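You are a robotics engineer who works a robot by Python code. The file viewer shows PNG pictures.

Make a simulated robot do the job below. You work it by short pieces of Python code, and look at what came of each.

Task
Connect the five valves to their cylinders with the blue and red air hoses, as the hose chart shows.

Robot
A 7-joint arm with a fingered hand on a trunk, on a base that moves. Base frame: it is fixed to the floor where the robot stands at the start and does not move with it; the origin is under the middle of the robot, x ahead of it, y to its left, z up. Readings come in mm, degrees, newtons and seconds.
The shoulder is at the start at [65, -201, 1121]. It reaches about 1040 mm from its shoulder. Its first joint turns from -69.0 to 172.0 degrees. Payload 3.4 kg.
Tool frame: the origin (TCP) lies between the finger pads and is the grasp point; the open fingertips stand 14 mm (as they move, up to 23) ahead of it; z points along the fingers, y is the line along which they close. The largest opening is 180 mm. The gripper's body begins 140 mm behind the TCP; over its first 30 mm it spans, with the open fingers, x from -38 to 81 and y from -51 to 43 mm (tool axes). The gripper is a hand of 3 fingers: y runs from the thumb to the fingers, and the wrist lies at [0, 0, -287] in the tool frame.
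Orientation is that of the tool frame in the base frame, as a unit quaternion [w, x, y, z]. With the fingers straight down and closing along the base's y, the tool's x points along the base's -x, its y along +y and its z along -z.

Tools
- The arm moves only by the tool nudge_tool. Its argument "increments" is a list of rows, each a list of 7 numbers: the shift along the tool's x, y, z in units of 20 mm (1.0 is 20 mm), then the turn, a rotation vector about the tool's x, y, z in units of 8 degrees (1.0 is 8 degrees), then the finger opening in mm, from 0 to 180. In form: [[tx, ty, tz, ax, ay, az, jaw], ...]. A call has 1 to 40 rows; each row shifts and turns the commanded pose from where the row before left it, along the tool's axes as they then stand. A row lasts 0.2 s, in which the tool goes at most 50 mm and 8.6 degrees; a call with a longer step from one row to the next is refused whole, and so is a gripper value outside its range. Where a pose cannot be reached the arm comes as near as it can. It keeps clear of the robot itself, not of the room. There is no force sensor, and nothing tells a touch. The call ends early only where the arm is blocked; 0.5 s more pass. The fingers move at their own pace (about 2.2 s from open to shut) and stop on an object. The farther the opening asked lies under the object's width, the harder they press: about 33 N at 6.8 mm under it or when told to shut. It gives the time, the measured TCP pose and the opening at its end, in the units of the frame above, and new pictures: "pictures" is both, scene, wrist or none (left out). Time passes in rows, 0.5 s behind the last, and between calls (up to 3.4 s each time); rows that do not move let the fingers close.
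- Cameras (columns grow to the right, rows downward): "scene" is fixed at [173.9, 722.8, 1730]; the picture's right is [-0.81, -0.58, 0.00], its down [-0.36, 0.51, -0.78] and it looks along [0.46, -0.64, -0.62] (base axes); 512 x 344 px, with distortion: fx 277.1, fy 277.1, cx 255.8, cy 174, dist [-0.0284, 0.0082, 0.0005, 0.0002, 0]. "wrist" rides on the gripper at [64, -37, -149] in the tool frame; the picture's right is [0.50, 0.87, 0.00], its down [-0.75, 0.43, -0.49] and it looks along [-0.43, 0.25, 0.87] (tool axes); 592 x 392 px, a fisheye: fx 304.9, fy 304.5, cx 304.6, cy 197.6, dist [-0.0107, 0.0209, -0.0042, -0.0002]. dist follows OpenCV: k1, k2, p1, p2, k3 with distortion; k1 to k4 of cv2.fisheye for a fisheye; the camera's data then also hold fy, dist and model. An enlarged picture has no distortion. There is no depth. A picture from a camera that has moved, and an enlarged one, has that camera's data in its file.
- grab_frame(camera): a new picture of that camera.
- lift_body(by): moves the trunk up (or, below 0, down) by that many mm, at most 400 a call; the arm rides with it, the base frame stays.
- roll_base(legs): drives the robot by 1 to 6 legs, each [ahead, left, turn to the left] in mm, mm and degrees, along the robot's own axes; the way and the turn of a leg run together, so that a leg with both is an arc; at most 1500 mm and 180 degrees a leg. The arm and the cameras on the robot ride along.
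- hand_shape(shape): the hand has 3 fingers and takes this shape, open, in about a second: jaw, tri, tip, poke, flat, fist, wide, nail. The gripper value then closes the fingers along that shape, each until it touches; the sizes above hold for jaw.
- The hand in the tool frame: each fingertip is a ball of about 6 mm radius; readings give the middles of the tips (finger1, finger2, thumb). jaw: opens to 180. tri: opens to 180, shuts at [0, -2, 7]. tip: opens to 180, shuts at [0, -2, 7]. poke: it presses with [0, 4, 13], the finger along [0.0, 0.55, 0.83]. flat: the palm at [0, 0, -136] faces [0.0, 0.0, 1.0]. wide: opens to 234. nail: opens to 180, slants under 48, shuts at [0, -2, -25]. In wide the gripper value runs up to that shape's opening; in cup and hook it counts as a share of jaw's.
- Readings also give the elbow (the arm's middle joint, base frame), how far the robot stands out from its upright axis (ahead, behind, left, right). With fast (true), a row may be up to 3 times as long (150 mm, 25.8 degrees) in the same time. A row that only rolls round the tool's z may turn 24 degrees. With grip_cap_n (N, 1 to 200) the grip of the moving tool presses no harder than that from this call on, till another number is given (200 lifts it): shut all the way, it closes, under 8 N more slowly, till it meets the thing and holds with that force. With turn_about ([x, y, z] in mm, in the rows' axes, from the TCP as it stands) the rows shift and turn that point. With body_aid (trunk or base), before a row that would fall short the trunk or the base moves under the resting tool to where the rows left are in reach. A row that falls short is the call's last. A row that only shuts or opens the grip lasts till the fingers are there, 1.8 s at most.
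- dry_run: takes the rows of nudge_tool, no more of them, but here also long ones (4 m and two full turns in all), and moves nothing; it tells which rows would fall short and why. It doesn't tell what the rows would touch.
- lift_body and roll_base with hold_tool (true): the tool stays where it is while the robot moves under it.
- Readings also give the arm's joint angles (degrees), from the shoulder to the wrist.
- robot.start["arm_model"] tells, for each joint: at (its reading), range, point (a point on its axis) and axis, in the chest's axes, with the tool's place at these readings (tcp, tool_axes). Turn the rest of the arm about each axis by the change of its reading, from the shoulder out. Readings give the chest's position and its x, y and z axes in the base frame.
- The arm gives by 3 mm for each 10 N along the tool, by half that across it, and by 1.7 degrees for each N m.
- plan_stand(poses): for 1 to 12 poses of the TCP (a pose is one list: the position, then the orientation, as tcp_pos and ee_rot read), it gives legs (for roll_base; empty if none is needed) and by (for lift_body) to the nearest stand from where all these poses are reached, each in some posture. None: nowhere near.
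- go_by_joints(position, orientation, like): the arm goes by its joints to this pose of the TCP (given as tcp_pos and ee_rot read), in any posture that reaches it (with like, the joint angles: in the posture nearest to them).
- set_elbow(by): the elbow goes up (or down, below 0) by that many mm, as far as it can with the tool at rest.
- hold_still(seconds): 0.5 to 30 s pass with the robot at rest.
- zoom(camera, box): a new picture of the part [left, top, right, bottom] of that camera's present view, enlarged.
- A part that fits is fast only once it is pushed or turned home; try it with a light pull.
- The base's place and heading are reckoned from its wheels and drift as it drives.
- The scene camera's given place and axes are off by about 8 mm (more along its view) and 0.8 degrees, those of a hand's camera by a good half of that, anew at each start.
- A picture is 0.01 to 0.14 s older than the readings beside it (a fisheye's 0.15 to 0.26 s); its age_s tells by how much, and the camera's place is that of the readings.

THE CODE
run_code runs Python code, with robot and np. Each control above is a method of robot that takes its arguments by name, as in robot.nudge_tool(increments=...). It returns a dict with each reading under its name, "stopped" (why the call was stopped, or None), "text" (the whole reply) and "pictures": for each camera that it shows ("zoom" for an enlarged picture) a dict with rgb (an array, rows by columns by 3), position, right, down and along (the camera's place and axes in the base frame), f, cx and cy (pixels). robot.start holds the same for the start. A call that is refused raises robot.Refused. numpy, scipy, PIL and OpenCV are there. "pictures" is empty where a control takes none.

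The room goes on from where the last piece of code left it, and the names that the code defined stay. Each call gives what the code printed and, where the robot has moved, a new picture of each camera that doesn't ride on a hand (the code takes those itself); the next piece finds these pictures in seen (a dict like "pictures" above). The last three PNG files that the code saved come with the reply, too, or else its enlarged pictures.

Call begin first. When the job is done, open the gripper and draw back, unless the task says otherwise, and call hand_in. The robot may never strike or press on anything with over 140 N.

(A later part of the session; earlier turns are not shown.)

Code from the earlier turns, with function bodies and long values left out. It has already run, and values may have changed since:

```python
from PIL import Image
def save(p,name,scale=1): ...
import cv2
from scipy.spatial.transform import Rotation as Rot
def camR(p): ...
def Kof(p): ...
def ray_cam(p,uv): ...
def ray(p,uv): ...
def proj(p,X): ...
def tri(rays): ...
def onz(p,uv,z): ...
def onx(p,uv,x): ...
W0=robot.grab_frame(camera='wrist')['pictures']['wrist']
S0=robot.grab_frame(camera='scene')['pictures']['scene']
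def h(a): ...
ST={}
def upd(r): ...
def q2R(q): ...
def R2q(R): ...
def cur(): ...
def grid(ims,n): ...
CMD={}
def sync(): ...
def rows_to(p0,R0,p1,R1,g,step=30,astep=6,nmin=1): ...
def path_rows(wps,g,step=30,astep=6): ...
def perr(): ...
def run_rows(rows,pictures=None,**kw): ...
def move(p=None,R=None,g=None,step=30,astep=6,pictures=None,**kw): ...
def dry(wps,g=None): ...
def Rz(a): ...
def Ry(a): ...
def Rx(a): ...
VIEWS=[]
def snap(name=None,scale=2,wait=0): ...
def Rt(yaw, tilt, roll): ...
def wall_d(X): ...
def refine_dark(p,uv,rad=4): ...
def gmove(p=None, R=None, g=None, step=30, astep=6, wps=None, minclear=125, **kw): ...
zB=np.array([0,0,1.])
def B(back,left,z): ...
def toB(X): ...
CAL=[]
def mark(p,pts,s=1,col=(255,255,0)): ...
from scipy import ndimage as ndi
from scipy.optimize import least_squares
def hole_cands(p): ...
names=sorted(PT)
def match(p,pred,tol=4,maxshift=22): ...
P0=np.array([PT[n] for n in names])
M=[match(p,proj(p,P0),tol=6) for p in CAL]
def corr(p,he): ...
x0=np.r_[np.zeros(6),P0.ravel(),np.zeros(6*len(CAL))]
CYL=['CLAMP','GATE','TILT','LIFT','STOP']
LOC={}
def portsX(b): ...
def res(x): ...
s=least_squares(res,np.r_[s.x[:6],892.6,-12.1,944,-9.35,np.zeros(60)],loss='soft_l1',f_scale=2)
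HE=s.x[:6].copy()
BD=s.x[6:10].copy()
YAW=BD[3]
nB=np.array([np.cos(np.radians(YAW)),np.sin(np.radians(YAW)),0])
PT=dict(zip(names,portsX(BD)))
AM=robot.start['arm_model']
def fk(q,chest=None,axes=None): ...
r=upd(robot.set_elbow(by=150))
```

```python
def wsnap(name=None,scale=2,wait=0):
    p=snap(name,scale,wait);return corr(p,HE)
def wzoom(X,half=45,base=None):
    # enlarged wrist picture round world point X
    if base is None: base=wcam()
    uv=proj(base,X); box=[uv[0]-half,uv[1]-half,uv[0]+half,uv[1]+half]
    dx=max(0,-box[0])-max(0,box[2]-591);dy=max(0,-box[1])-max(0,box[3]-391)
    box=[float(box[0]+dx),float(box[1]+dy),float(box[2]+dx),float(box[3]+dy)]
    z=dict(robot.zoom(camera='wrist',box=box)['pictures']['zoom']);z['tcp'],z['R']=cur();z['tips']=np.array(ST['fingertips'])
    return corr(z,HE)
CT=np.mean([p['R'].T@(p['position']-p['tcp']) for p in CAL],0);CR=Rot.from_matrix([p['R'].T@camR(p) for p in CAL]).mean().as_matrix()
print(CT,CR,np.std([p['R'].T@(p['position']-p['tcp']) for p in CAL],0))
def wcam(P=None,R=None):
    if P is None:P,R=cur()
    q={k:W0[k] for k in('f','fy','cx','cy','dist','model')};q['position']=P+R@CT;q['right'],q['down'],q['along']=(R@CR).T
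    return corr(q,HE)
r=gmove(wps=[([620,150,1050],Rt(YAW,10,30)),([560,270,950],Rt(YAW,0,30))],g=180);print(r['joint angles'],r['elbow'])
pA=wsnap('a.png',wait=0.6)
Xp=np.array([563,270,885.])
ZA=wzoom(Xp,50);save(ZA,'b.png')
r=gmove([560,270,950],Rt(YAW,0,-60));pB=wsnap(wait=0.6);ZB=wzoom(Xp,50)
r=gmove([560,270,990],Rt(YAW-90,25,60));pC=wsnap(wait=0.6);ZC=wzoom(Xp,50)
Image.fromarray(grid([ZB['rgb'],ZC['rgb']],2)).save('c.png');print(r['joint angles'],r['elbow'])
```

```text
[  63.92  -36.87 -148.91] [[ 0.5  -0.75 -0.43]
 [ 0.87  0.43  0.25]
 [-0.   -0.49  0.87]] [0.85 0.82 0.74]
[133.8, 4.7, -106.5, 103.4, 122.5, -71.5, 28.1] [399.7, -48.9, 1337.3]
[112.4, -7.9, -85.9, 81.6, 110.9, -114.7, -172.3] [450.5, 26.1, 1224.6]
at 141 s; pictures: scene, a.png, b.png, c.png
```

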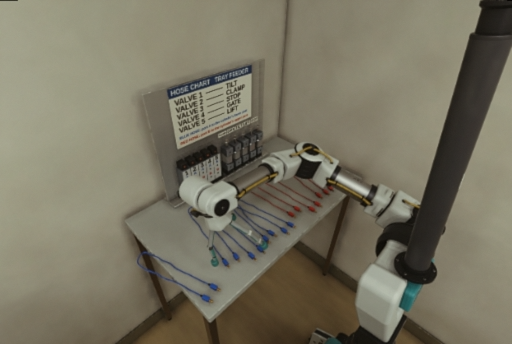

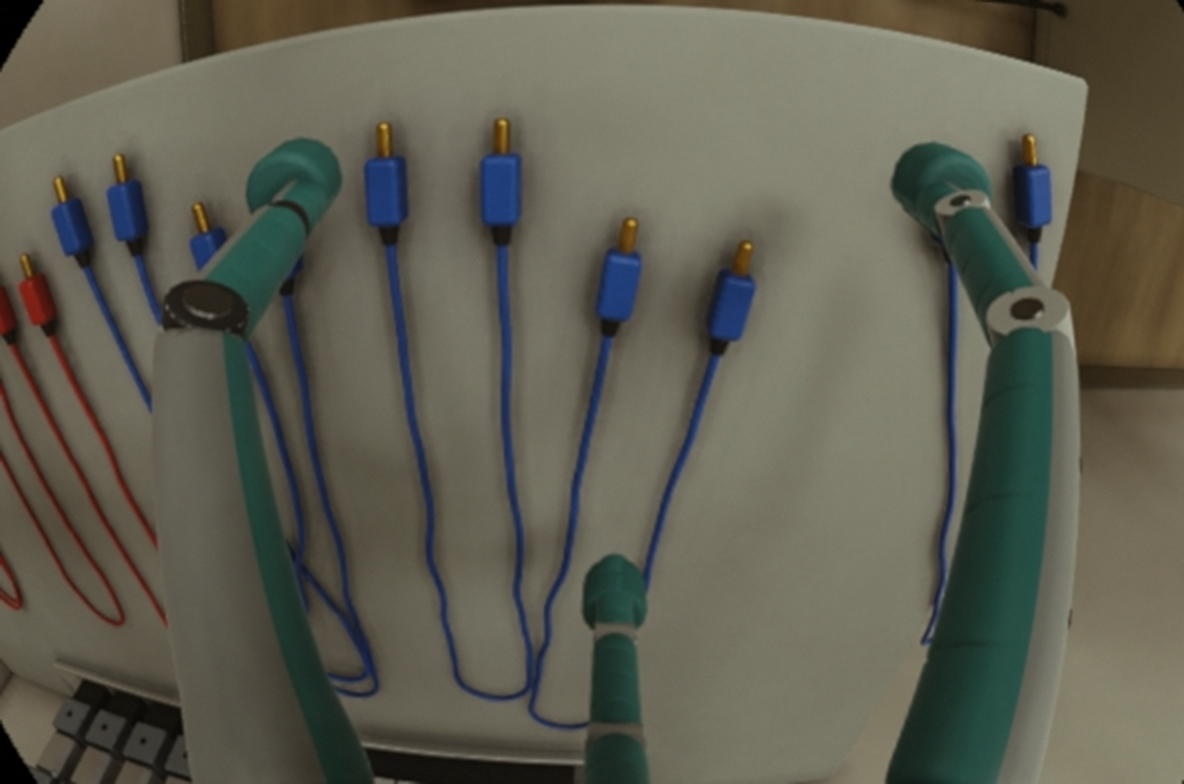

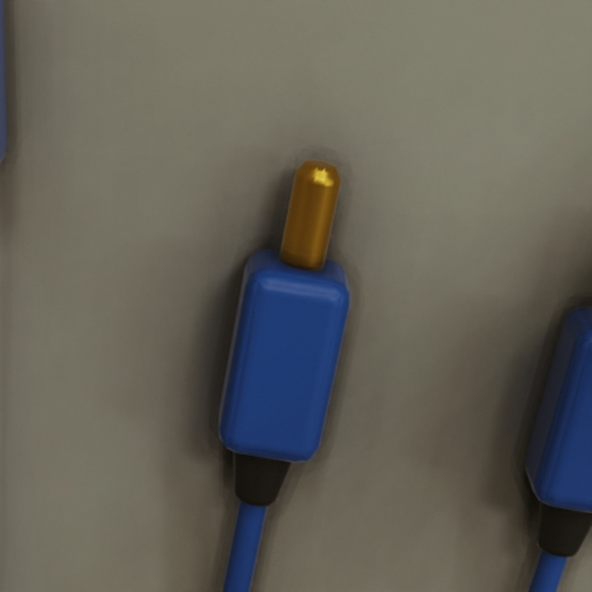

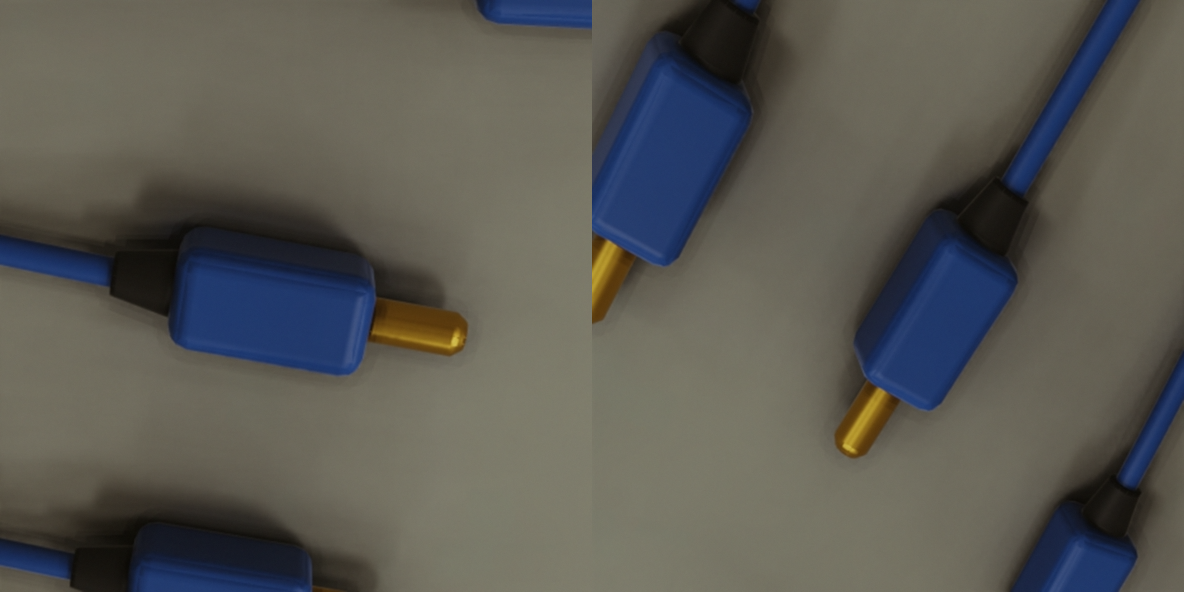

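```python
print(perr())
def classes(rgb):
    f=cv2.GaussianBlur(rgb.astype(np.float32),(0,0),0.8);r,g,b=f[...,0],f[...,1],f[...,2];mx=f.max(2)+1e-3
    blue=(b-np.maximum(r,g*0.85))/(mx+8)     # >0.2 blue
    red=(r-g*1.0-np.abs(g-b)*1.5)/(mx+8)
    gold=np.minimum((r-b)/(mx+8)-0.15,(g-b)/(mx+8)*1.6)
    teal=(np.minimum(g,b*1.25)-r)/(mx+8)
    Tm=(teal>0.15)&(g>b*0.93)
    return dict(blue=(blue>0.17)&~Tm,red=red>0.3,gold=(gold>0.36)&(r>g),teal=Tm,dark=(mx<42))
DIM=dict(hl=13.,hw=7.,hh=7.,rr=2.,pr=3.,pl=14.,ch=1.2)
def sdf_body(Q,D):
    q=np.abs(Q)-np.array([D['hl'],D['hw'],D['hh']])+D['rr']
    return np.linalg.norm(np.maximum(q,0),axis=-1)+np.minimum(q.max(-1),0)-D['rr']
def sdf_pin(Q,D):
    rad=np.hypot(Q[...,1],Q[...,2])-D['pr']+D['ch'];x0=D['hl']-3;x1=D['hl']+D['pl']
    ax=np.abs(Q[...,0]-(x0+x1)/2)-(x1-x0)/2+D['ch']
    return np.hypot(np.maximum(rad,0),np.maximum(ax,0))+np.minimum(np.maximum(rad,ax),0)-D['ch']
def raymin(o,d,C,R,fn,D,c0=0):
    ol=R.T@(o-C);dl=d@R
    t0=(np.array([c0,0,0])-ol)@dl.T
    a=t0-25;b=t0+25
    for it in range(26):
        m1=a+(b-a)*0.382;m2=a+(b-a)*0.618
        f1=fn(ol+dl*m1[:,None],D);f2=fn(ol+dl*m2[:,None],D);k=f1<f2
        b=np.where(k,m2,b);a=np.where(k,a,m1)
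    return fn(ol+dl*((a+b)/2)[:,None],D)
def contour_pts(z,color,C,R,D=None,gate=3.,sub=2):
    D=D or DIM
    cl=classes(z['rgb']);H,W=cl['gold'].shape;out={}
    sc=z['f']/np.linalg.norm(C-z['position'])
    k=max(2,int(round(sc*0.5)))
    for nm,mask,other,fn,c0 in(('body',cl[color],cl['gold']|cl['teal'],sdf_body,0),('pin',cl['gold'],cl['teal']|cl[color],sdf_pin,20)):
        m=ndi.binary_fill_holes(ndi.binary_opening(mask,iterations=1)) if nm=='pin' else ndi.binary_opening(mask,iterations=1)
        sm=cv2.GaussianBlur(m.astype(np.float32),(0,0),1.0)
        e=m&~ndi.binary_erosion(m,border_value=1)
        e&=~ndi.binary_dilation(ndi.binary_opening(other,iterations=1),iterations=k+1)
        ys,xs=np.nonzero(e);ys,xs=ys[::sub],xs[::sub]
        if len(xs)<2: out[nm]=np.zeros((0,2));continue
        gy,gx=np.gradient(sm);g=np.c_[gx[ys,xs],gy[ys,xs]];gn=np.linalg.norm(g,axis=1)+1e-6
        uv=np.c_[xs,ys]-g/gn[:,None]*np.clip((sm[ys,xs]-0.5)/gn,-1,1)[:,None]
        o,d=ray(z,uv);dist=raymin(o,d,C,R,fn,D,c0);ok=np.abs(dist)<gate
        # drop points on the boot
        if nm=='body':
            fb=lambda Q,D: np.maximum(np.hypot(Q[...,1],Q[...,2])-4.6,np.abs(Q[...,0]+D['hl']+8)-8)
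            ok&=raymin(o,d,C,R,fb,D,-18)>0
        out[nm]=uv[ok]
    return out
def sil_res(z,cp,C,R,D):
    out=[]
    for nm,fn,c0 in(('body',sdf_body,0),('pin',sdf_pin,20)):
        if len(cp[nm])>1:
            o,d=ray(z,cp[nm]);out.append(raymin(o,d,C,R,fn,D,c0))
    return np.concatenate(out) if out else np.zeros(0)
def draw_plug(z,C,R,cp=None,im=None,col=(255,255,0)):
    im=z['rgb'].copy() if im is None else im
    D=DIM
    cs=np.array([[a*D['hl'],b*D['hw'],c*D['hh']] for a in(-1,1) for b in(-1,1) for c in(-1,1)])
    u=proj(z,C+cs@R.T)
    for i in range(8):
        for j in range(i):
            if bin(i^j).count('1')==1: cv2.line(im,tuple(np.round(u[i]).astype(int).tolist()),tuple(np.round(u[j]).astype(int).tolist()),col,1)
    a=np.linspace(0,2*np.pi,24)
    u=proj(z,C+np.c_[np.full(24,D['hl']+D['pl']),2*np.cos(a),2*np.sin(a)]@R.T);cv2.polylines(im,[np.round(u).astype(np.int32)],True,col,1)
    if cp:
        for nm in cp:
            for q in cp[nm]: im[min(int(round(q[1])),im.shape[0]-1),min(int(round(q[0])),im.shape[1]-1)]=(0,255,0)
    return im
X1,_=tri([ray(ZA,(320,163)),ray(ZB,(467,337)),ray(ZC,(850-592,452))]);X2,_=tri([ray(ZA,(253,505)),ray(ZB,(110,270)),ray(ZC,(1013-592,188))]);print(X1,X2)
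d=X1-X2;yaw=np.degrees(np.arctan2(d[1],d[0]));C=X1-d/np.linalg.norm(d)*27;R=Rz(yaw);ZS=[ZA,ZB,ZC]
keys=list(DIM)
for gate in(3,1,0.6):
    cps=[contour_pts(z,'blue',C,R,gate=gate) for z in ZS]
    def res(x):
        D=dict(zip(keys,x[6:13]));R2=R@Rot.from_rotvec(np.radians(x[3:6])).as_matrix()
        return np.concatenate([sil_res(z,cp,C+x[:3]+x[13+3*i:16+3*i],R2,D)/0.3 for i,(z,cp) in enumerate(zip(ZS,cps))]+[x[13:]/0.4,x[3:5]/0.3])
    s=least_squares(res,np.r_[np.zeros(6),[DIM[k] for k in keys],np.zeros(9)],loss='soft_l1',diff_step=None,x_scale=1,method='trf')
    C=C+s.x[:3];R=R@Rot.from_rotvec(np.radians(s.x[3:6])).as_matrix();DIM=dict(zip(keys,s.x[6:13]));print(C,Rot.from_matrix(R).as_euler('ZYX',degrees=True),{k:round(v,2) for k,v in DIM.items()},s.x[13:],np.sqrt(np.mean(s.fun**2))*.3)
Image.fromarray(grid([draw_plug(z,C,R,cp) for z,cp in zip(ZS,cps)],3)).save('a.png')
```

```text
(array([-1.2, -3.3, -9.2]), array([  0.95,  -7.7 , -34.03]))
[542.41 276.67 889.69] [586.63 261.19 889.61]
[566.11 268.04 891.04] [160.69   0.06  -1.  ] {'hl': np.float64(12.47), 'hw': np.float64(6.69), 'hh': np.float64(6.86), 'rr': np.float64(2.87), 'pr': np.float64(2.75), 'pl': np.float64(12.94), 'ch': np.float64(2.14)} [-0.16  0.95  0.17  0.19 -0.39  0.29 -0.03 -0.09 -2.81] 0.1694483486449693
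[566.44 268.39 889.53] [160.73   0.13  -1.25] {'hl': np.float64(12.5), 'hw': np.float64(6.75), 'hh': np.float64(6.89), 'rr': np.float64(2.81), 'pr': np.float64(2.78), 'pl': np.float64(13.0), 'ch': np.float64(2.06)} [-0.04  0.54  0.34 -0.1  -0.08 -0.06  0.14 -0.31 -0.23] 0.08138146311270543
[566.51 268.38 889.45] [160.62   0.5   -1.08] {'hl': np.float64(12.57), 'hw': np.float64(6.76), 'hh': np.float64(6.81), 'rr': np.float64(2.88), 'pr': np.float64(2.77), 'pl': np.float64(13.0), 'ch': np.float64(2.12)} [-0.02  0.52  0.21 -0.14 -0.08  0.04  0.16 -0.3  -0.27] 0.07764768472188487
at 141 s; pictures: a.png
```

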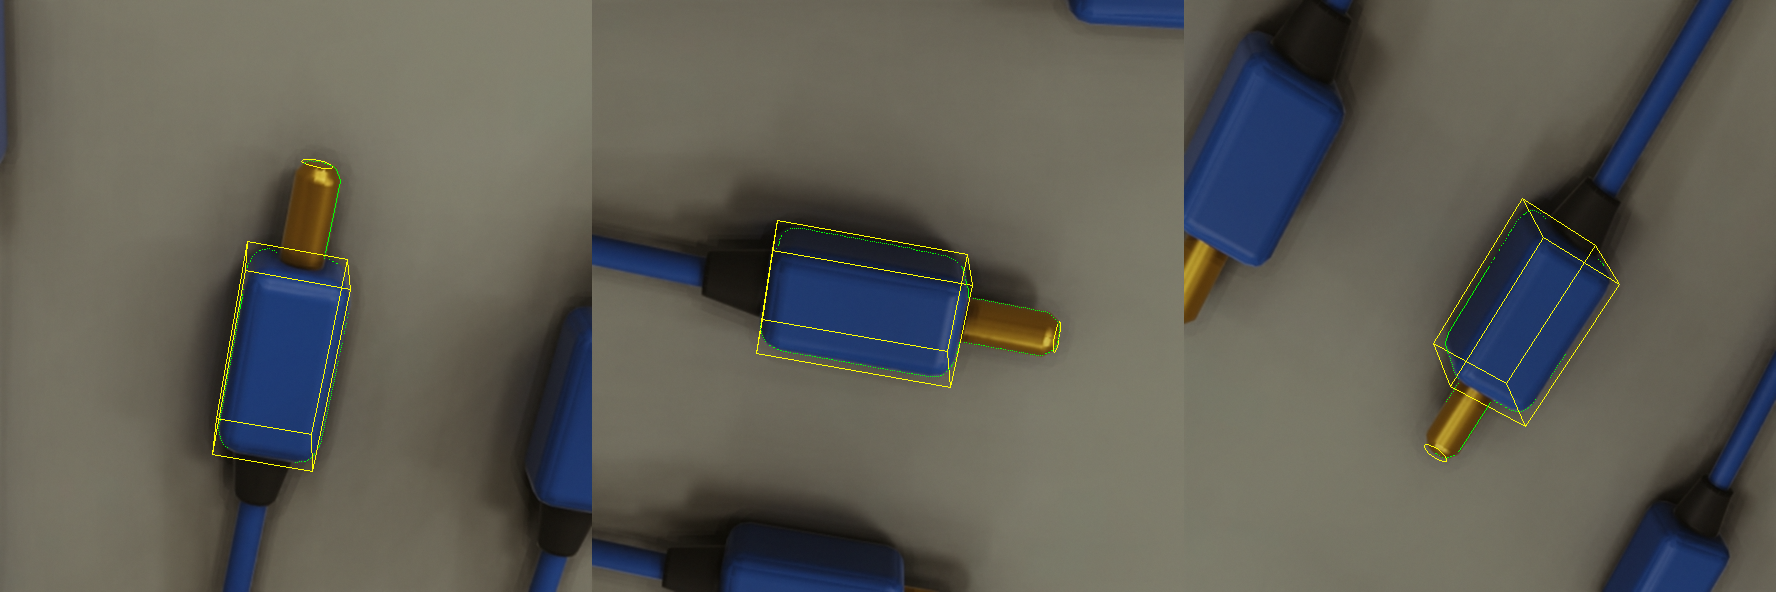

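```python
DIM=dict(hl=12.55,hw=6.78,hh=6.78,rr=2.87,pr=2.77,pl=13.0,ch=2.1);ZP=889.5;ZT=882.6
print(ST['text']);print(VIEWS[-1]['joints'])
r=upd(robot.nudge_tool(increments=[[0,0,0,0,0,-1,180]]));print(r['text'])
```

```text
clock: 141.2
tcp_pos: [558.8, 266.7, 980.8]
ee_rot: [0.177, 0.974, -0.126, -0.064]
grip_width: 180.1
shape: jaw
fingertips: [[83.2, 47.8, 8.4], [-83.3, 48.4, 7.8], [-0.5, -96.5, 8.1]]
joint angles: [112.4, -8.0, -86.0, 81.6, 110.9, -114.7, -172.3]
elbow: [450.5, 26.1, 1224.6]
trunk travel left (down, up): [-235.0, 307.0]
robot x, y, heading: [53.3, 211.5, -9.3]
stands out: [600.0, 278.0, 289.0, 268.0]
chest position: [95.6, 204.7, 1130.5]
chest axes: [[0.9763, -0.1625, -0.1431], [0.1643, 0.9864, 0.0007], [0.141, -0.0242, 0.9897]]
[112.4, -8.0, -86.0, 81.6, 110.9, -114.7, -172.3]
clock: 141.7
tcp_pos: [557.8, 266.6, 981.3]
ee_rot: [0.175, 0.975, -0.123, -0.06]
grip_width: 180.1
shape: jaw
fingertips: [[83.2, 47.8, 8.4], [-83.3, 48.4, 7.8], [-0.5, -96.5, 8.1]]
joint angles: [112.0, -7.5, -85.0, 82.7, 110.2, -115.1, -171.9]
elbow: [453.5, 26.4, 1223.1]
out of reach, approached as far as the arm can: row 1 (row 1: joint 6, 7 at its end (1 is at the shoulder); short by 1.0 mm and 8.0 degrees)
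joints allow a turn about the tool's z of: [360.0, 0.0]
trunk travel left (down, up): [-235.0, 307.0]
robot x, y, heading: [53.2, 211.5, -9.3]
stands out: [597.0, 278.0, 287.0, 268.0]
chest position: [95.4, 205.7, 1130.8]
chest axes: [[0.9761, -0.1625, -0.1444], [0.1643, 0.9864, 0.0009], [0.1422, -0.0246, 0.9895]]
at 142 s; pictures: scene
```

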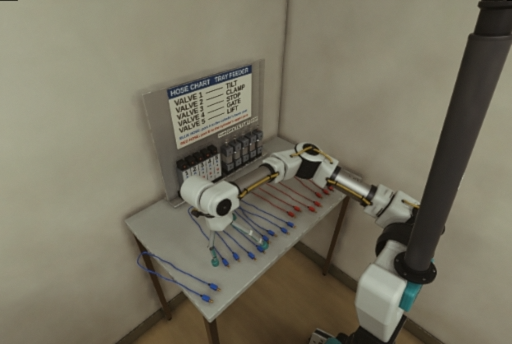

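```python
def run_rows(rows,pictures=None,**kw):
    r=None
    for i in range(0,len(rows),40):
        ch=rows[i:i+40]
        a=dict(increments=ch,**kw)
        if pictures and i+40>=len(rows): a['pictures']=pictures
        r=upd(robot.nudge_tool(**a))
        for row in ch:
            CMD['p']=CMD['p']+CMD['R']@(np.array(row[:3])*20); CMD['R']=CMD['R']@Rot.from_rotvec(np.radians(np.array(row[3:6])*8)).as_matrix(); CMD['g']=row[6]
        if r['stopped'] or 'out of reach' in r['text'] or 'short by' in r['text']:
            e=perr(); sync(); raise RuntimeError('stopped: '+str(e)+r['text'])
    return r
sync()
r=gmove([560,270,1020],Rt(YAW,0,-90));r=gmove([560,270,1020],Rt(YAW,0,0));r=gmove([560,270,1020],Rt(YAW,0,90));print(r['joint angles'],r['elbow'],perr())
for t in (35,45,55):
    print(t,dry([([580,311,960],Rt(160,t,-90)),([580,311,892],Rt(160,t,-90))])['text'])
```

```text
[145.9, 0.2, -112.2, 96.5, 138.7, -70.7, 77.4] [346.9, -8.7, 1402.6] (array([-0.1,  1.7, -2. ]), array([ 0.03,  0.32, -0.15]))
35 every row is in reach
fingertips at the last pose, as now bent (base frame): [[640.0, 377.0, 856.0], [584.0, 221.0, 856.0], [501.0, 340.0, 939.0]]
45 every row is in reach
fingertips at the last pose, as now bent (base frame): [[634.0, 379.0, 850.0], [578.0, 223.0, 850.0], [510.0, 336.0, 952.0]]
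55 would fall short: row 1, 2 (row 1: joint 6 at its end (1 is at the shoulder); short by 7.0 mm and 5.0 degrees; the last pose is in reach with the trunk moved by -150.0 mm; with body_aid the robot looks for a place from which the rows are in reach)
fingertips at the last pose, as now bent (base frame): [[627.0, 382.0, 846.0], [571.0, 226.0, 846.0], [521.0, 332.0, 964.0]]
at 154 s; pictures: scene
```

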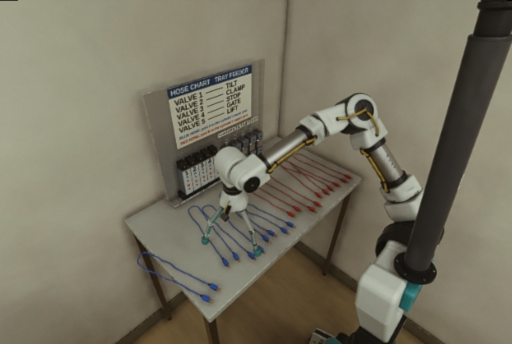

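```python
def fit_plug(zs,color,C,R,mode='table',gates=(4,2,0.8,0.6),prior=None):
    # mode table: x,y,yaw (z soft); mode free: 6 dof with weak prior
    C0,R0=C.copy(),R.copy()
    sp=np.array(prior if prior is not None else ([20,20,0.4,1,1,30] if mode=='table' else [10,10,10,20,20,20]),float)
    for gate in gates:
        cps=[contour_pts(z,color,C,R,gate=gate,sub=3) for z in zs]
        def res(x):
            R2=Rot.from_rotvec(np.radians(x[3:6])).as_matrix()@R;C2=C+x[:3]
            pr=np.r_[C2-C0,np.degrees(Rot.from_matrix(R2@R0.T).as_rotvec())]/sp
            return np.concatenate([sil_res(z,cp,C2,R2,DIM)/0.25 for z,cp in zip(zs,cps)]+[pr*(3 if mode=='table' else 1)])
        s=least_squares(res,np.zeros(6),loss='soft_l1',max_nfev=25,diff_step=None)
        C=C+s.x[:3];R=Rot.from_rotvec(np.radians(s.x[3:6])).as_matrix()@R
    rms=float(np.sqrt(np.mean(s.fun[:-6]**2))*.25) if len(s.fun)>6 else 9
    return C,R,cps,rms,[(len(c['body']),len(c['pin'])) for c in cps]
def find_plugs(p,color,z0=None):
    z0=ZP if z0 is None else z0
    cl=classes(p['rgb']);sc=None
    lab,n=ndi.label(ndi.binary_opening(cl['gold'],iterations=1));out=[]
    dt=ndi.distance_transform_edt(cl[color])
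    ys,xs=np.nonzero(dt>1.5)
    if len(xs)<3: return out
    Xb=onz(p,np.c_[xs,ys],z0+2);rad=dt[ys,xs]*np.linalg.norm(Xb-p['position'],axis=1)/p['f']
    Xb=Xb[rad>3.5]
    for i in range(1,n+1):
        yy,xx=np.nonzero(lab==i)
        if len(yy)<8: continue
        G=onz(p,(xx.mean(),yy.mean()),z0);k=np.linalg.norm(Xb[:,:2]-G[:2],axis=1)<31
        if k.sum()<5: continue
        c=Xb[k].mean(0);d=(G-c)[:2];L=np.linalg.norm(d)
        if not 12<L<26: continue
        d/=L;out.append((np.r_[G[:2]-d*19,z0],float(np.degrees(np.arctan2(d[1],d[0])))))
    return out
print(find_plugs(pA,'blue'))
def yawof(R): return float(np.degrees(np.arctan2(R[1,0],R[0,0])))
gmove(g=26)
r=gmove([590,308,965],Rt(158,45,-90));print(r['joint angles'],r['elbow'],perr(),r['fingertips'])
p=wsnap('a.png',wait=0.6);print(find_plugs(p,'blue'))
```

```text
[(array([522.9 , 233.49, 889.5 ]), 168.12302586086383), (array([513.79, 191.45, 889.5 ]), 168.77667714702378), (array([546.52, 444.48, 889.5 ]), -171.98969272556124), (array([486.45,  65.87, 889.5 ]), 172.07642012286593), (array([481.28,  25.08, 889.5 ]), -177.19360657981278), (array([520.6 , 103.81, 889.5 ]), 175.84801730174036), (array([565.57, 268.76, 889.5 ]), 160.97072379936986), (array([580.18, 309.42, 889.5 ]), 160.75450098993764)]
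[109.3, -11.2, -95.9, 41.4, 145.9, -109.3, 73.8] [458.5, 50.1, 1192.0] (array([-0.2,  0.6, -0.9]), array([ 0.11,  0.34, -0.27])) [[16.9, 9.0, 6.9], [-17.1, 9.7, 5.6], [0.2, -18.4, 7.5]]
[(array([546.64, 446.84, 889.5 ]), -166.7466326712869), (array([552.59, 403.27, 889.5 ]), -169.0559859490412), (array([514.36, 193.95, 889.5 ]), 169.87443548402305), (array([525.21, 143.46, 889.5 ]), 168.6136347306258), (array([521.33, 107.51, 889.5 ]), -178.5954240575053)]
at 159 s; pictures: scene, a.png
```

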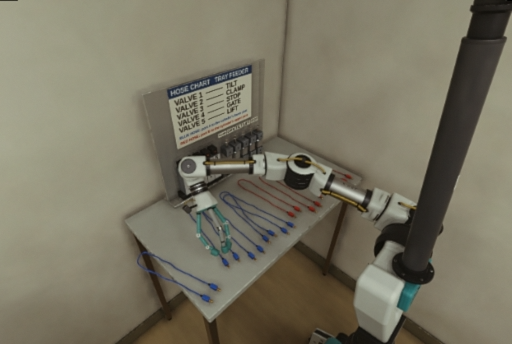

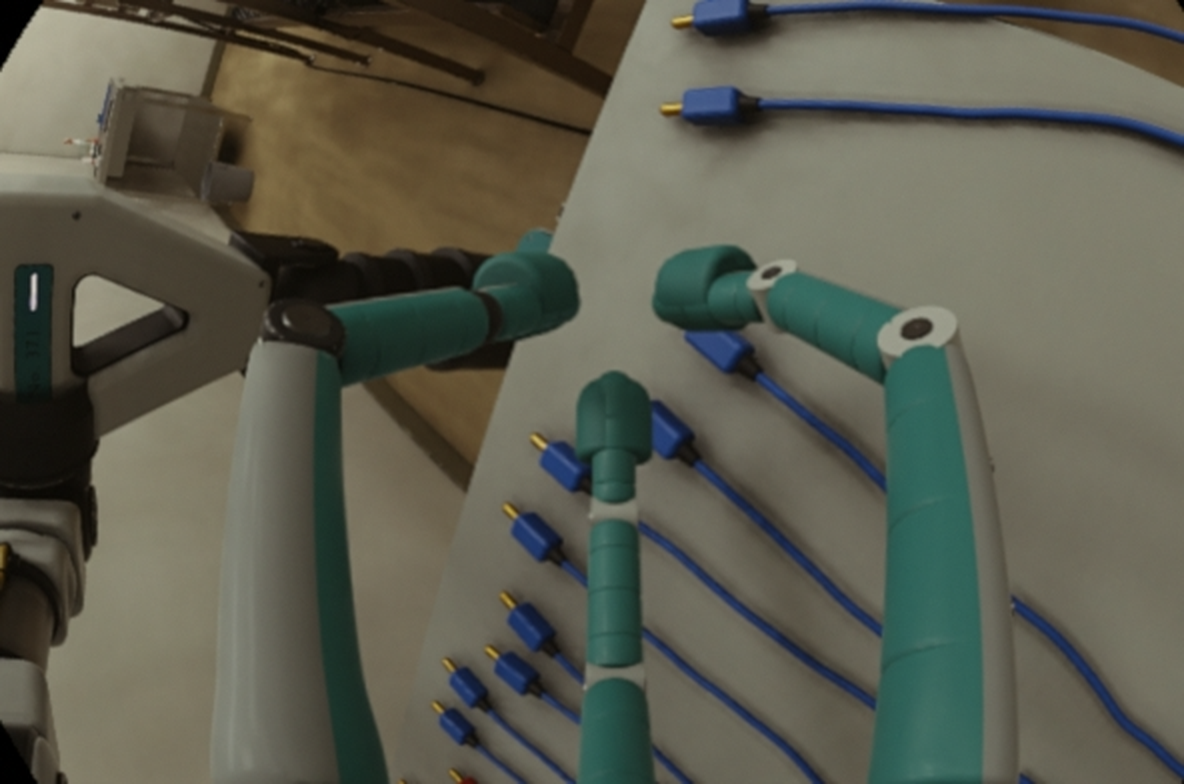

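```python
def campose(z):
    # TCP pose from the picture's camera data (z is corrected by HE)
    Rc=camR(z)@Rot.from_rotvec(np.radians(HE[3:6])).as_matrix().T
    pos=z['position']-Rc@HE[:3];R=Rc@CR.T
    return pos-R@CT,R
def grasp_pose(C,yaw,tilt,xf=-6.5,hf=1.0,roll=-90):
    R=Rt(yaw,tilt,roll);pin=C+Rz(yaw)@np.array([xf,0,hf])
    loc=Rz(-roll)@np.array([7.4,0,7.])
    return pin-R@loc,R
Cp=np.array([580.8,309.3,ZP]);yp=160.7
Pg,Rg=grasp_pose(Cp,yp,45);print(Pg)
r=gmove(Pg+[0,0,22],Rg);upd(robot.hold_still(seconds=0.5))
z=wzoom(Cp,50);C,R,cps,rms,n=fit_plug([z],'blue',Cp,Rz(yp));print(C,yawof(R),rms,n,campose(z)[0]-CMD['p'],perr())
Image.fromarray(draw_plug(z,C,R,cps[0])).save('a.png')
def szoom(X,half=22):
    uv=proj(SC,X);z=dict(robot.zoom(camera='scene',box=[float(uv[0]-half*1.49),float(uv[1]-half),float(uv[0]+half*1.49),float(uv[1]+half)])['pictures']['zoom']);return corr(z,SE)
SE=np.zeros(6);SC=corr(S0,SE)
zs=szoom(Cp+[0,0,15],28);save(zs,'b.png',2)
```

```text
[586.67 307.25 900.68]
[582.4  310.49 889.43] 160.63476718958495 0.09485259094588466 [(91, 48)] [-0.98  0.81 -2.04] (array([-0.07, -0.95, -2.48]), array([-0.22, -0.  , -0.17]))
at 161 s; pictures: scene, a.png, b.png
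```

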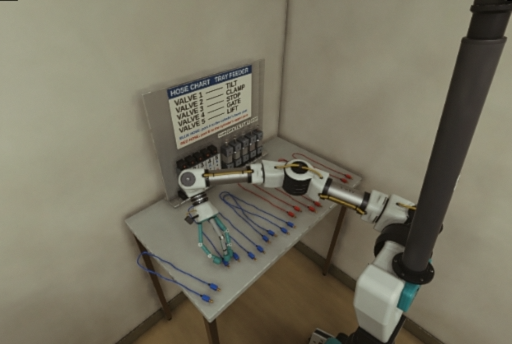

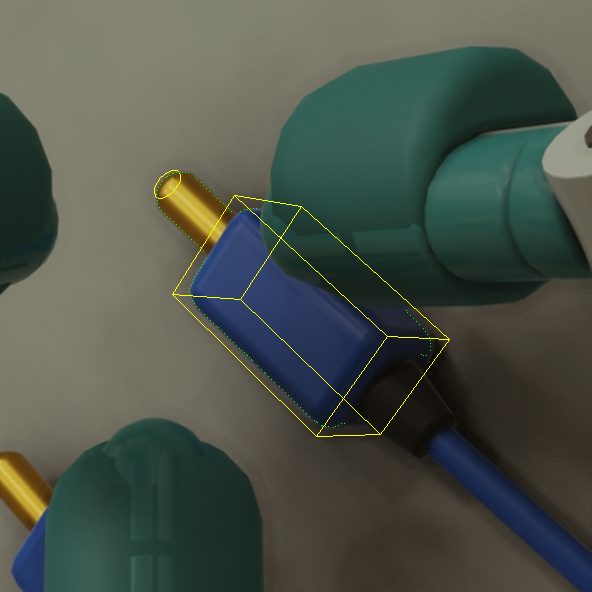

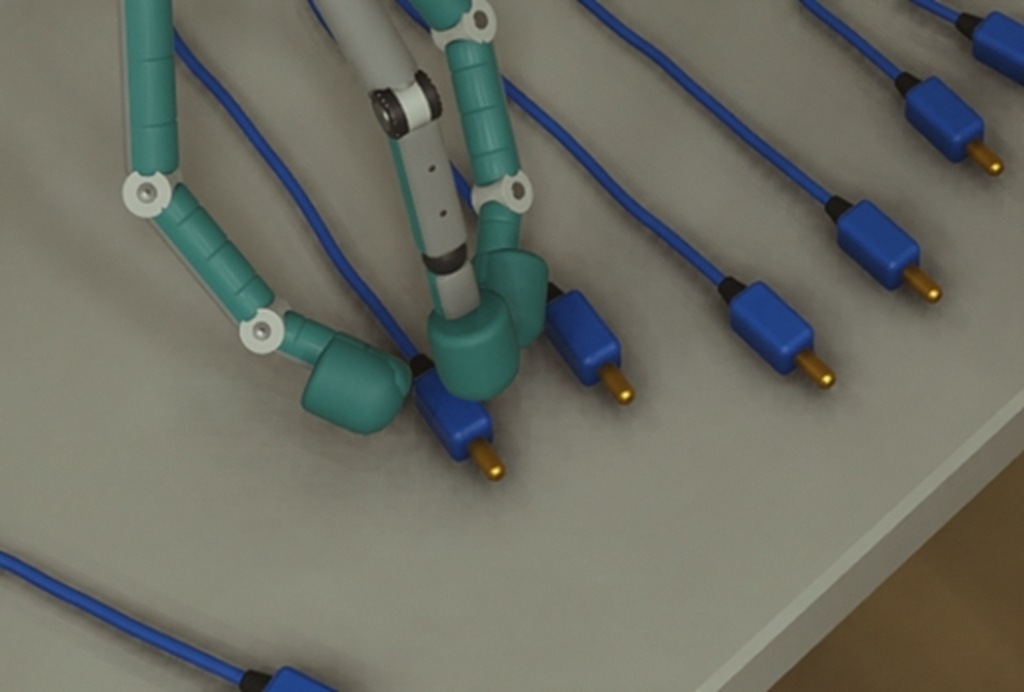

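```python
Cp,yp=C.copy(),yawof(R);Cp[2]=ZP
Pg,Rg=grasp_pose(Cp,yp,45);off=campose(z)[0]-CMD['p']
for dz in (12,8,6,4,3,2,1,0):
    r=move(Pg-off+[0,0,dz],Rg);p=wsnap();print(dz,campose(p)[0]-Pg,r['fingertips'])
z=wzoom(Cp,50);save(z,'a.png');zs=szoom(Cp+[0,0,15],28);save(zs,'b.png',2)
```

```text
12 [ 1.42 -0.43 10.4 ] [[16.9, 9.0, 6.9], [-17.1, 9.7, 5.6], [0.2, -18.4, 7.5]]
8 [1.04 0.84 6.37] [[16.9, 9.0, 6.9], [-17.1, 9.7, 5.6], [0.2, -18.4, 7.5]]
6 [-0.15 -0.93  6.25] [[16.9, 9.0, 6.9], [-17.1, 9.7, 5.6], [0.2, -18.4, 7.5]]
4 [0.9  0.19 4.93] [[16.9, 9.0, 6.9], [-17.1, 9.7, 5.6], [0.2, -18.4, 7.5]]
3 [ 0.26 -0.59  3.17] [[16.9, 9.0, 6.9], [-17.1, 9.7, 5.6], [0.2, -18.4, 7.5]]
2 [ 0.28 -0.59  3.1 ] [[16.9, 9.0, 6.9], [-17.1, 9.7, 5.6], [0.2, -18.4, 7.5]]
1 [0.27 0.55 0.02] [[16.9, 9.0, 6.9], [-17.1, 9.7, 5.6], [0.2, -18.4, 7.5]]
0 [ 0.08 -0.01  0.15] [[16.9, 9.0, 6.9], [-17.1, 9.7, 5.6], [0.2, -18.4, 7.5]]
at 166 s; pictures: scene, a.png, b.png
```

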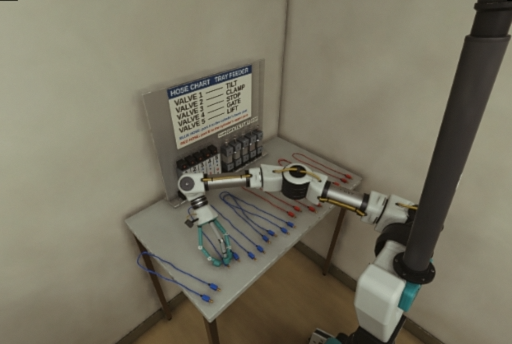

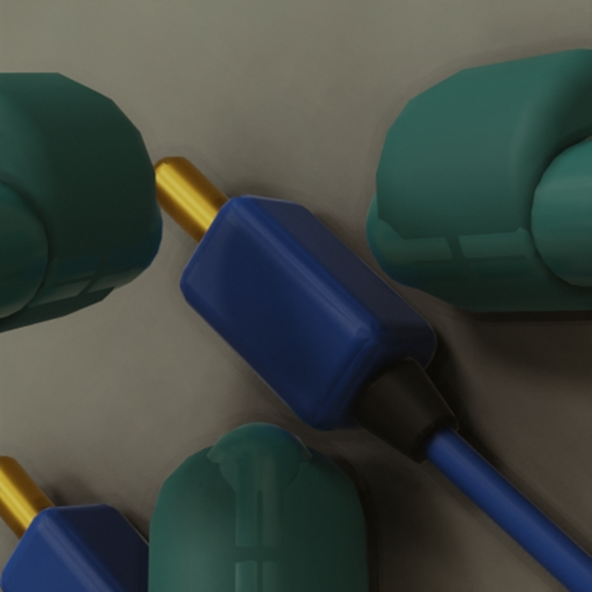

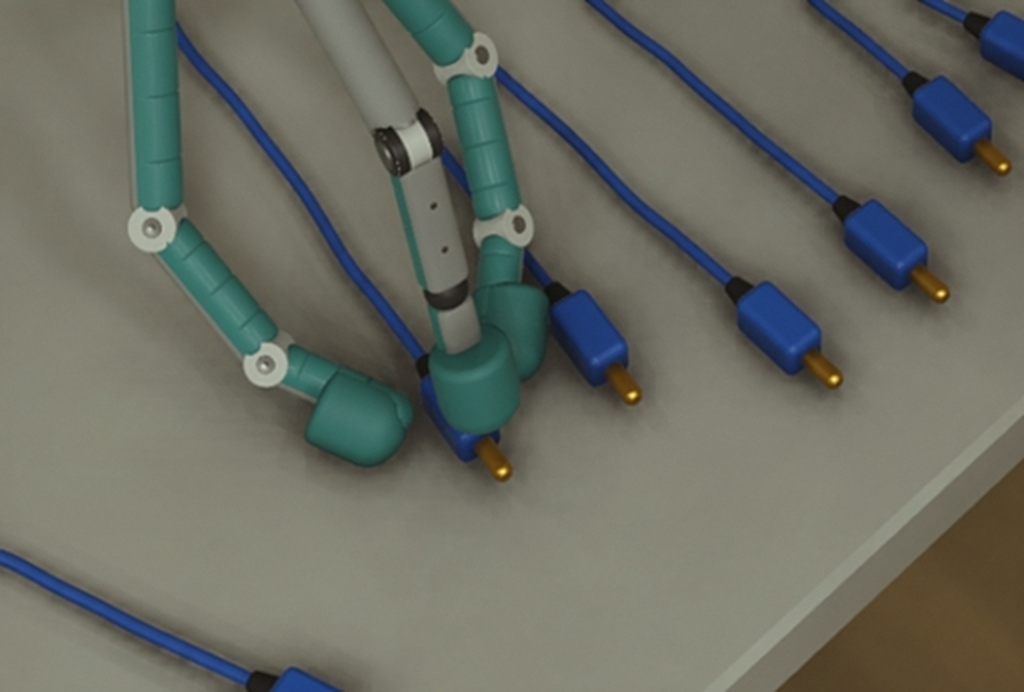

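```python
r=run_rows([[0,0,0,0,0,0,17]]*2);print(r['grip_width'],r['fingertips'])
z1=wzoom(Cp,50)
r=run_rows([[0,0,0,0,0,0,11]]*3);print(r['text'])
z=wzoom(Cp,50);C,R,cps,rms,n=fit_plug([z],'blue',Cp,Rz(yp),mode='free');print(C,Rot.from_matrix(R).as_euler('ZYX',degrees=True),rms,n,campose(z)[0]-Pg)
Image.fromarray(grid([z1['rgb'],draw_plug(z,C,R,cps[0])],2)).save('a.png');zs=szoom(Cp+[0,0,15],28);save(zs,'b.png',2)
```

```text
17.3 [[13.7, 7.9, 7.5], [-13.5, 8.6, 7.5], [0.5, -15.7, 6.9]]
clock: 169.3
tcp_pos: [589.2, 307.9, 903.0]
ee_rot: [-0.311, 0.755, 0.533, -0.222]
grip_width: 11.4
shape: jaw
fingertips: [[12.0, 6.8, 7.8], [-12.4, 8.0, 7.5], [-0.2, -12.2, 6.6]]
joint angles: [103.3, -13.3, -97.0, 39.2, 140.3, -108.5, 68.7]
elbow: [458.3, 62.4, 1154.7]
joints allow a turn about the tool's z of: [110.0, -240.0]
trunk travel left (down, up): [-235.0, 307.0]
robot x, y, heading: [53.3, 211.5, -9.3]
stands out: [778.0, 277.0, 266.0, 273.0]
chest position: [96.6, 204.7, 1128.1]
chest axes: [[0.9756, -0.1624, -0.1476], [0.1643, 0.9864, 0.0008], [0.1455, -0.025, 0.989]]
[579.94 311.86 886.84] [160.78  -1.74   0.89] 0.055759748756547496 [(67, 1)] [ 0.08 -0.08  0.44]
at 169 s; pictures: scene, a.png, b.png
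```

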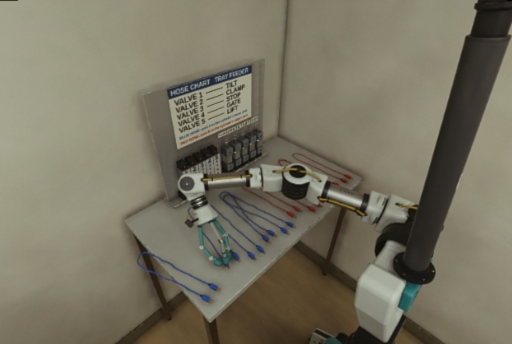

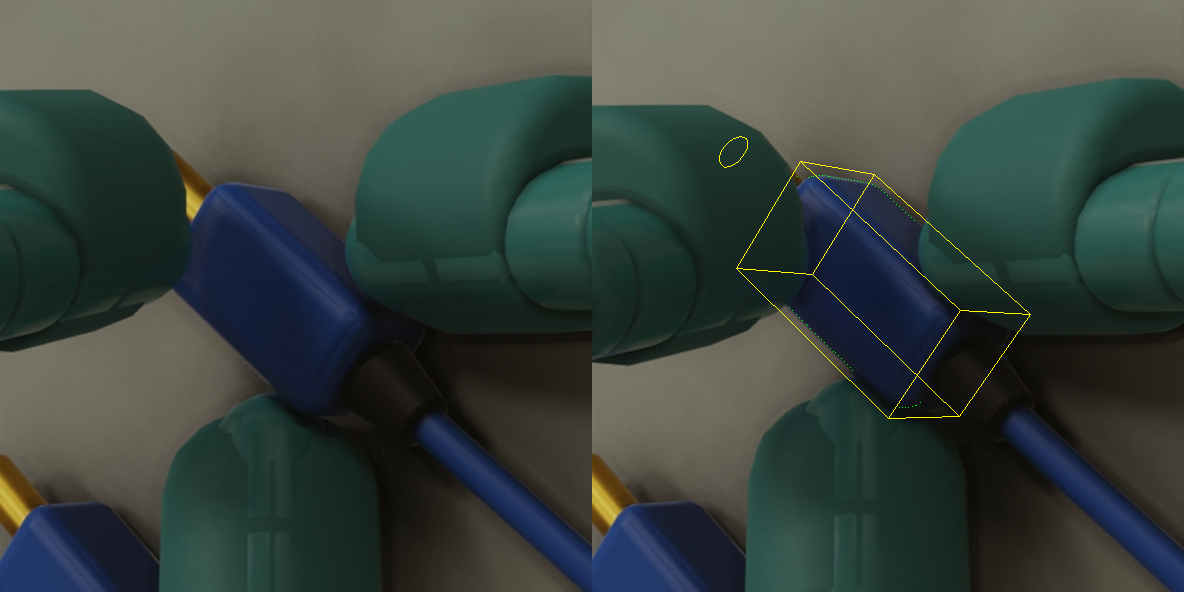

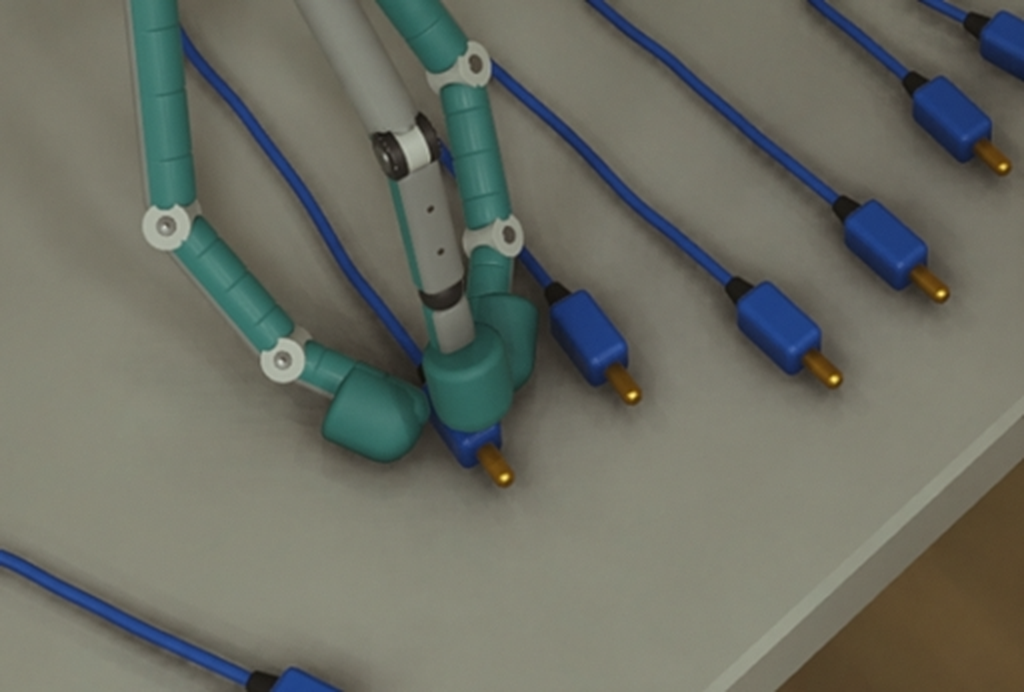

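```python
r=move(CMD['p']+[0,0,30],step=8);print(r['grip_width'],r['fingertips'])
z=wzoom(Cp+[0,0,30],50);save(z,'a.png');zs=szoom(Cp+[0,0,35],22);save(zs,'b.png',2)
```

```text
11.9 [[10.5, 5.3, 8.6], [-11.6, 5.9, 6.9], [-0.2, -12.2, 6.6]]
at 171 s; pictures: scene, a.png, b.png
```

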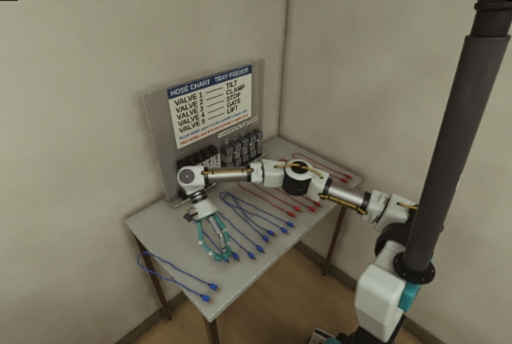

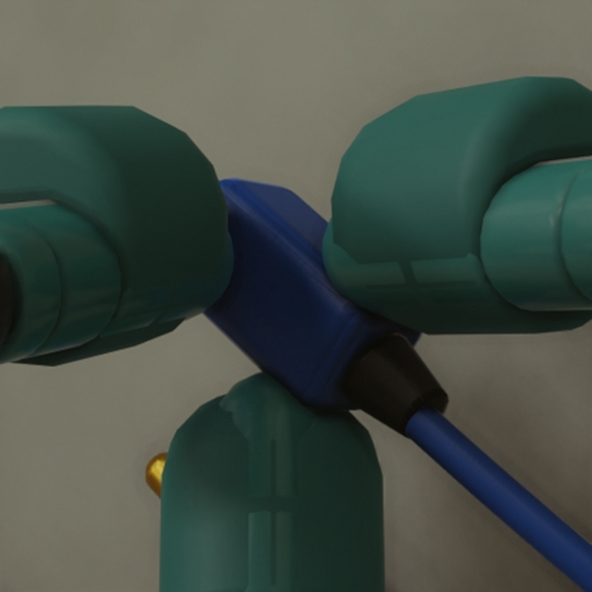

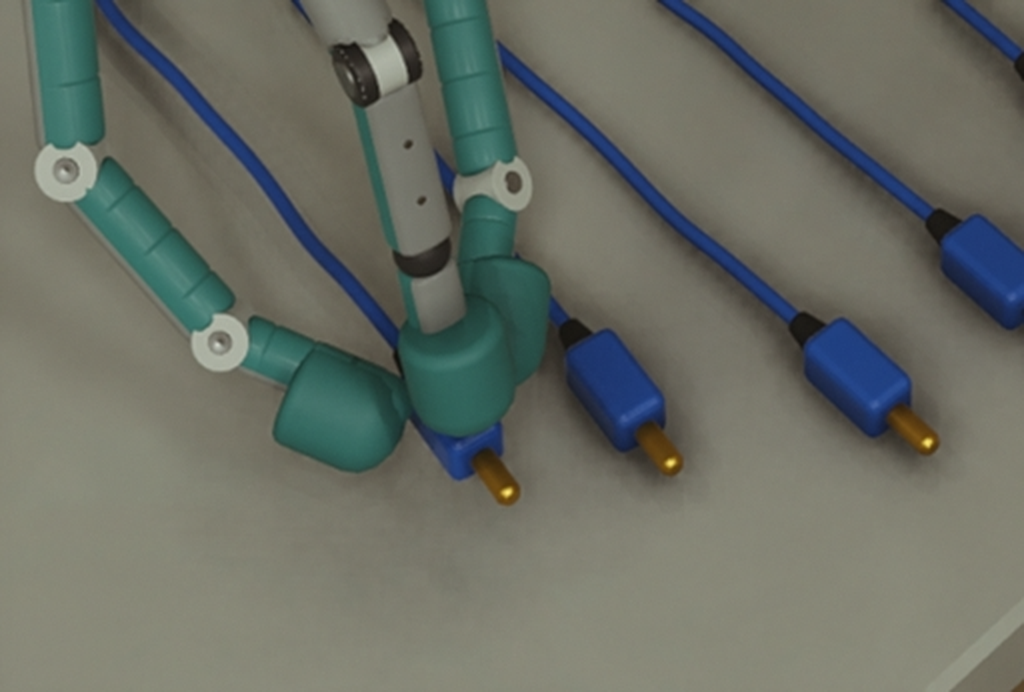

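```python
r=move(CMD['p']-[0,0,8],step=8)
a=[];b=[]
for g in (8,4,0):
    r=run_rows([[0,0,0,0,0,0,g]]*3);print(g,r['grip_width'],r['fingertips'])
    a.append(wzoom(Cp+[0,0,22],50)['rgb']);b.append(cv2.resize(szoom(Cp+[0,0,25],20)['rgb'],(592,400)))
Image.fromarray(grid(a,3)).save('a.png');Image.fromarray(grid(b,3)).save('b.png')
```

```text
8 9.8 [[10.7, 2.3, 6.5], [-9.2, 2.0, 6.7], [-0.1, -3.2, 4.3]]
4 0.2 [[-2.1, -5.6, 3.0], [5.6, -16.0, -2.4], [-0.2, 14.4, -2.0]]
0 0.2 [[3.2, 6.7, 7.2], [-3.9, 4.0, 8.0], [0.4, -0.4, 4.2]]
at 176 s; pictures: scene, a.png, b.png
```

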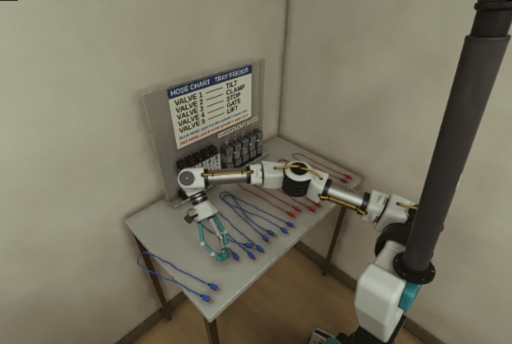

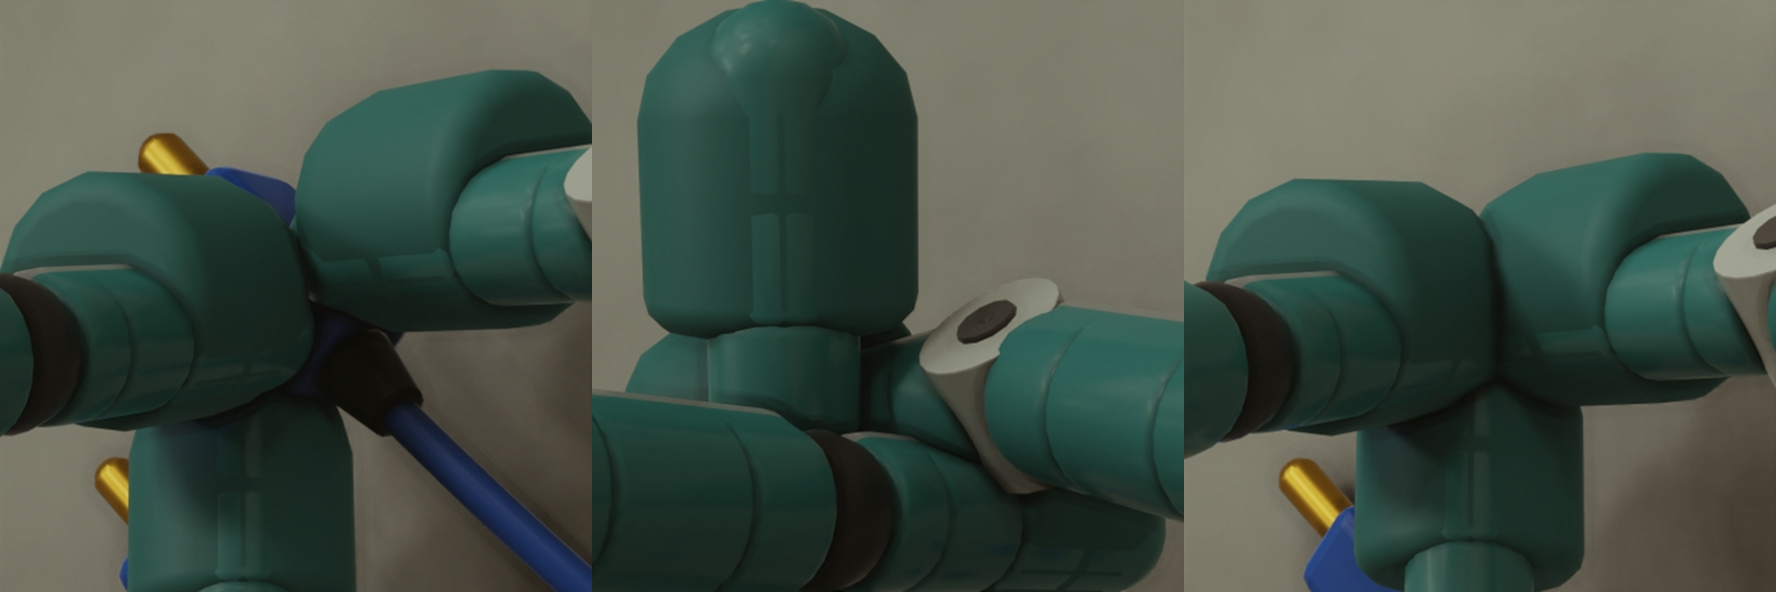

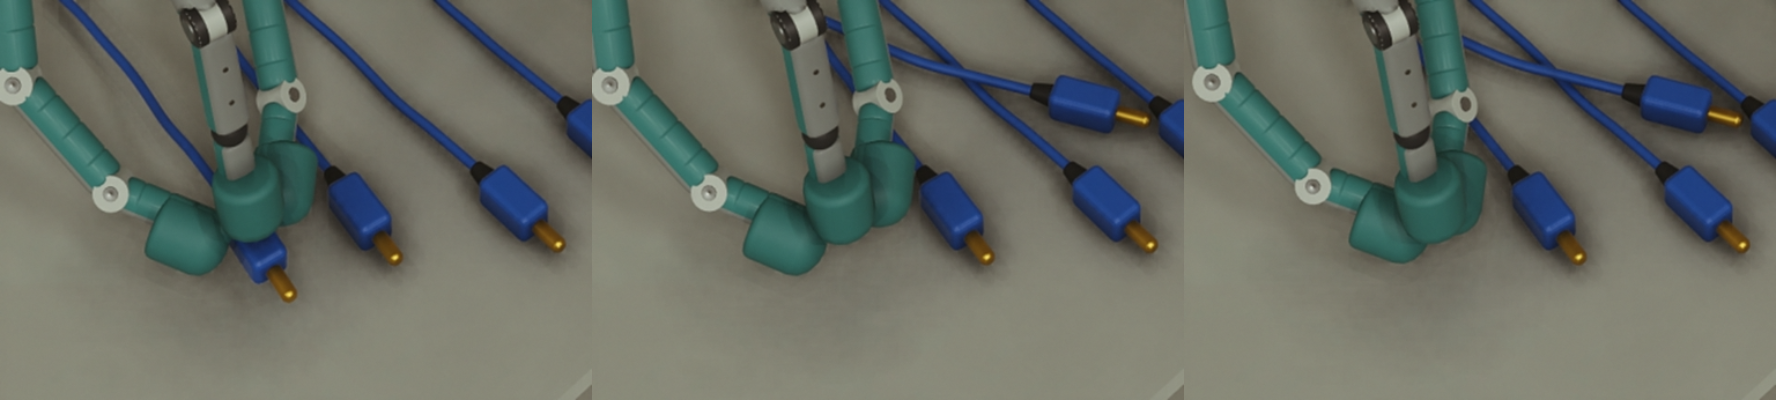

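```python
r=run_rows([[0,0,0,0,0,0,30]]*2,grip_cap_n=8)
r=gmove(CMD['p']+[0,0,70]);r=gmove([560,250,1020],Rt(YAW,0,90));
r=gmove([430,150,1250],Rt(YAW,0,0));print(r['joint angles'],r['elbow'])
z=robot.zoom(camera='scene',box=[130,180,310,310])['pictures']['zoom'];save(z,'a.png',2)
SZ=[]
for c in ('2A','4B','CLAMPu','GATEl','LIFTu','STOPl'):
    SZ.append(szoom(PT[c],22))
Image.fromarray(grid([mark(z,proj(z,list(PT.values()))) for z in SZ],3)).save('b.png')
```

```text
[142.8, 23.1, -72.6, 100.6, 140.4, -110.6, 4.1] [307.5, -157.1, 1389.7]
at 186 s; pictures: scene, a.png, b.png
```

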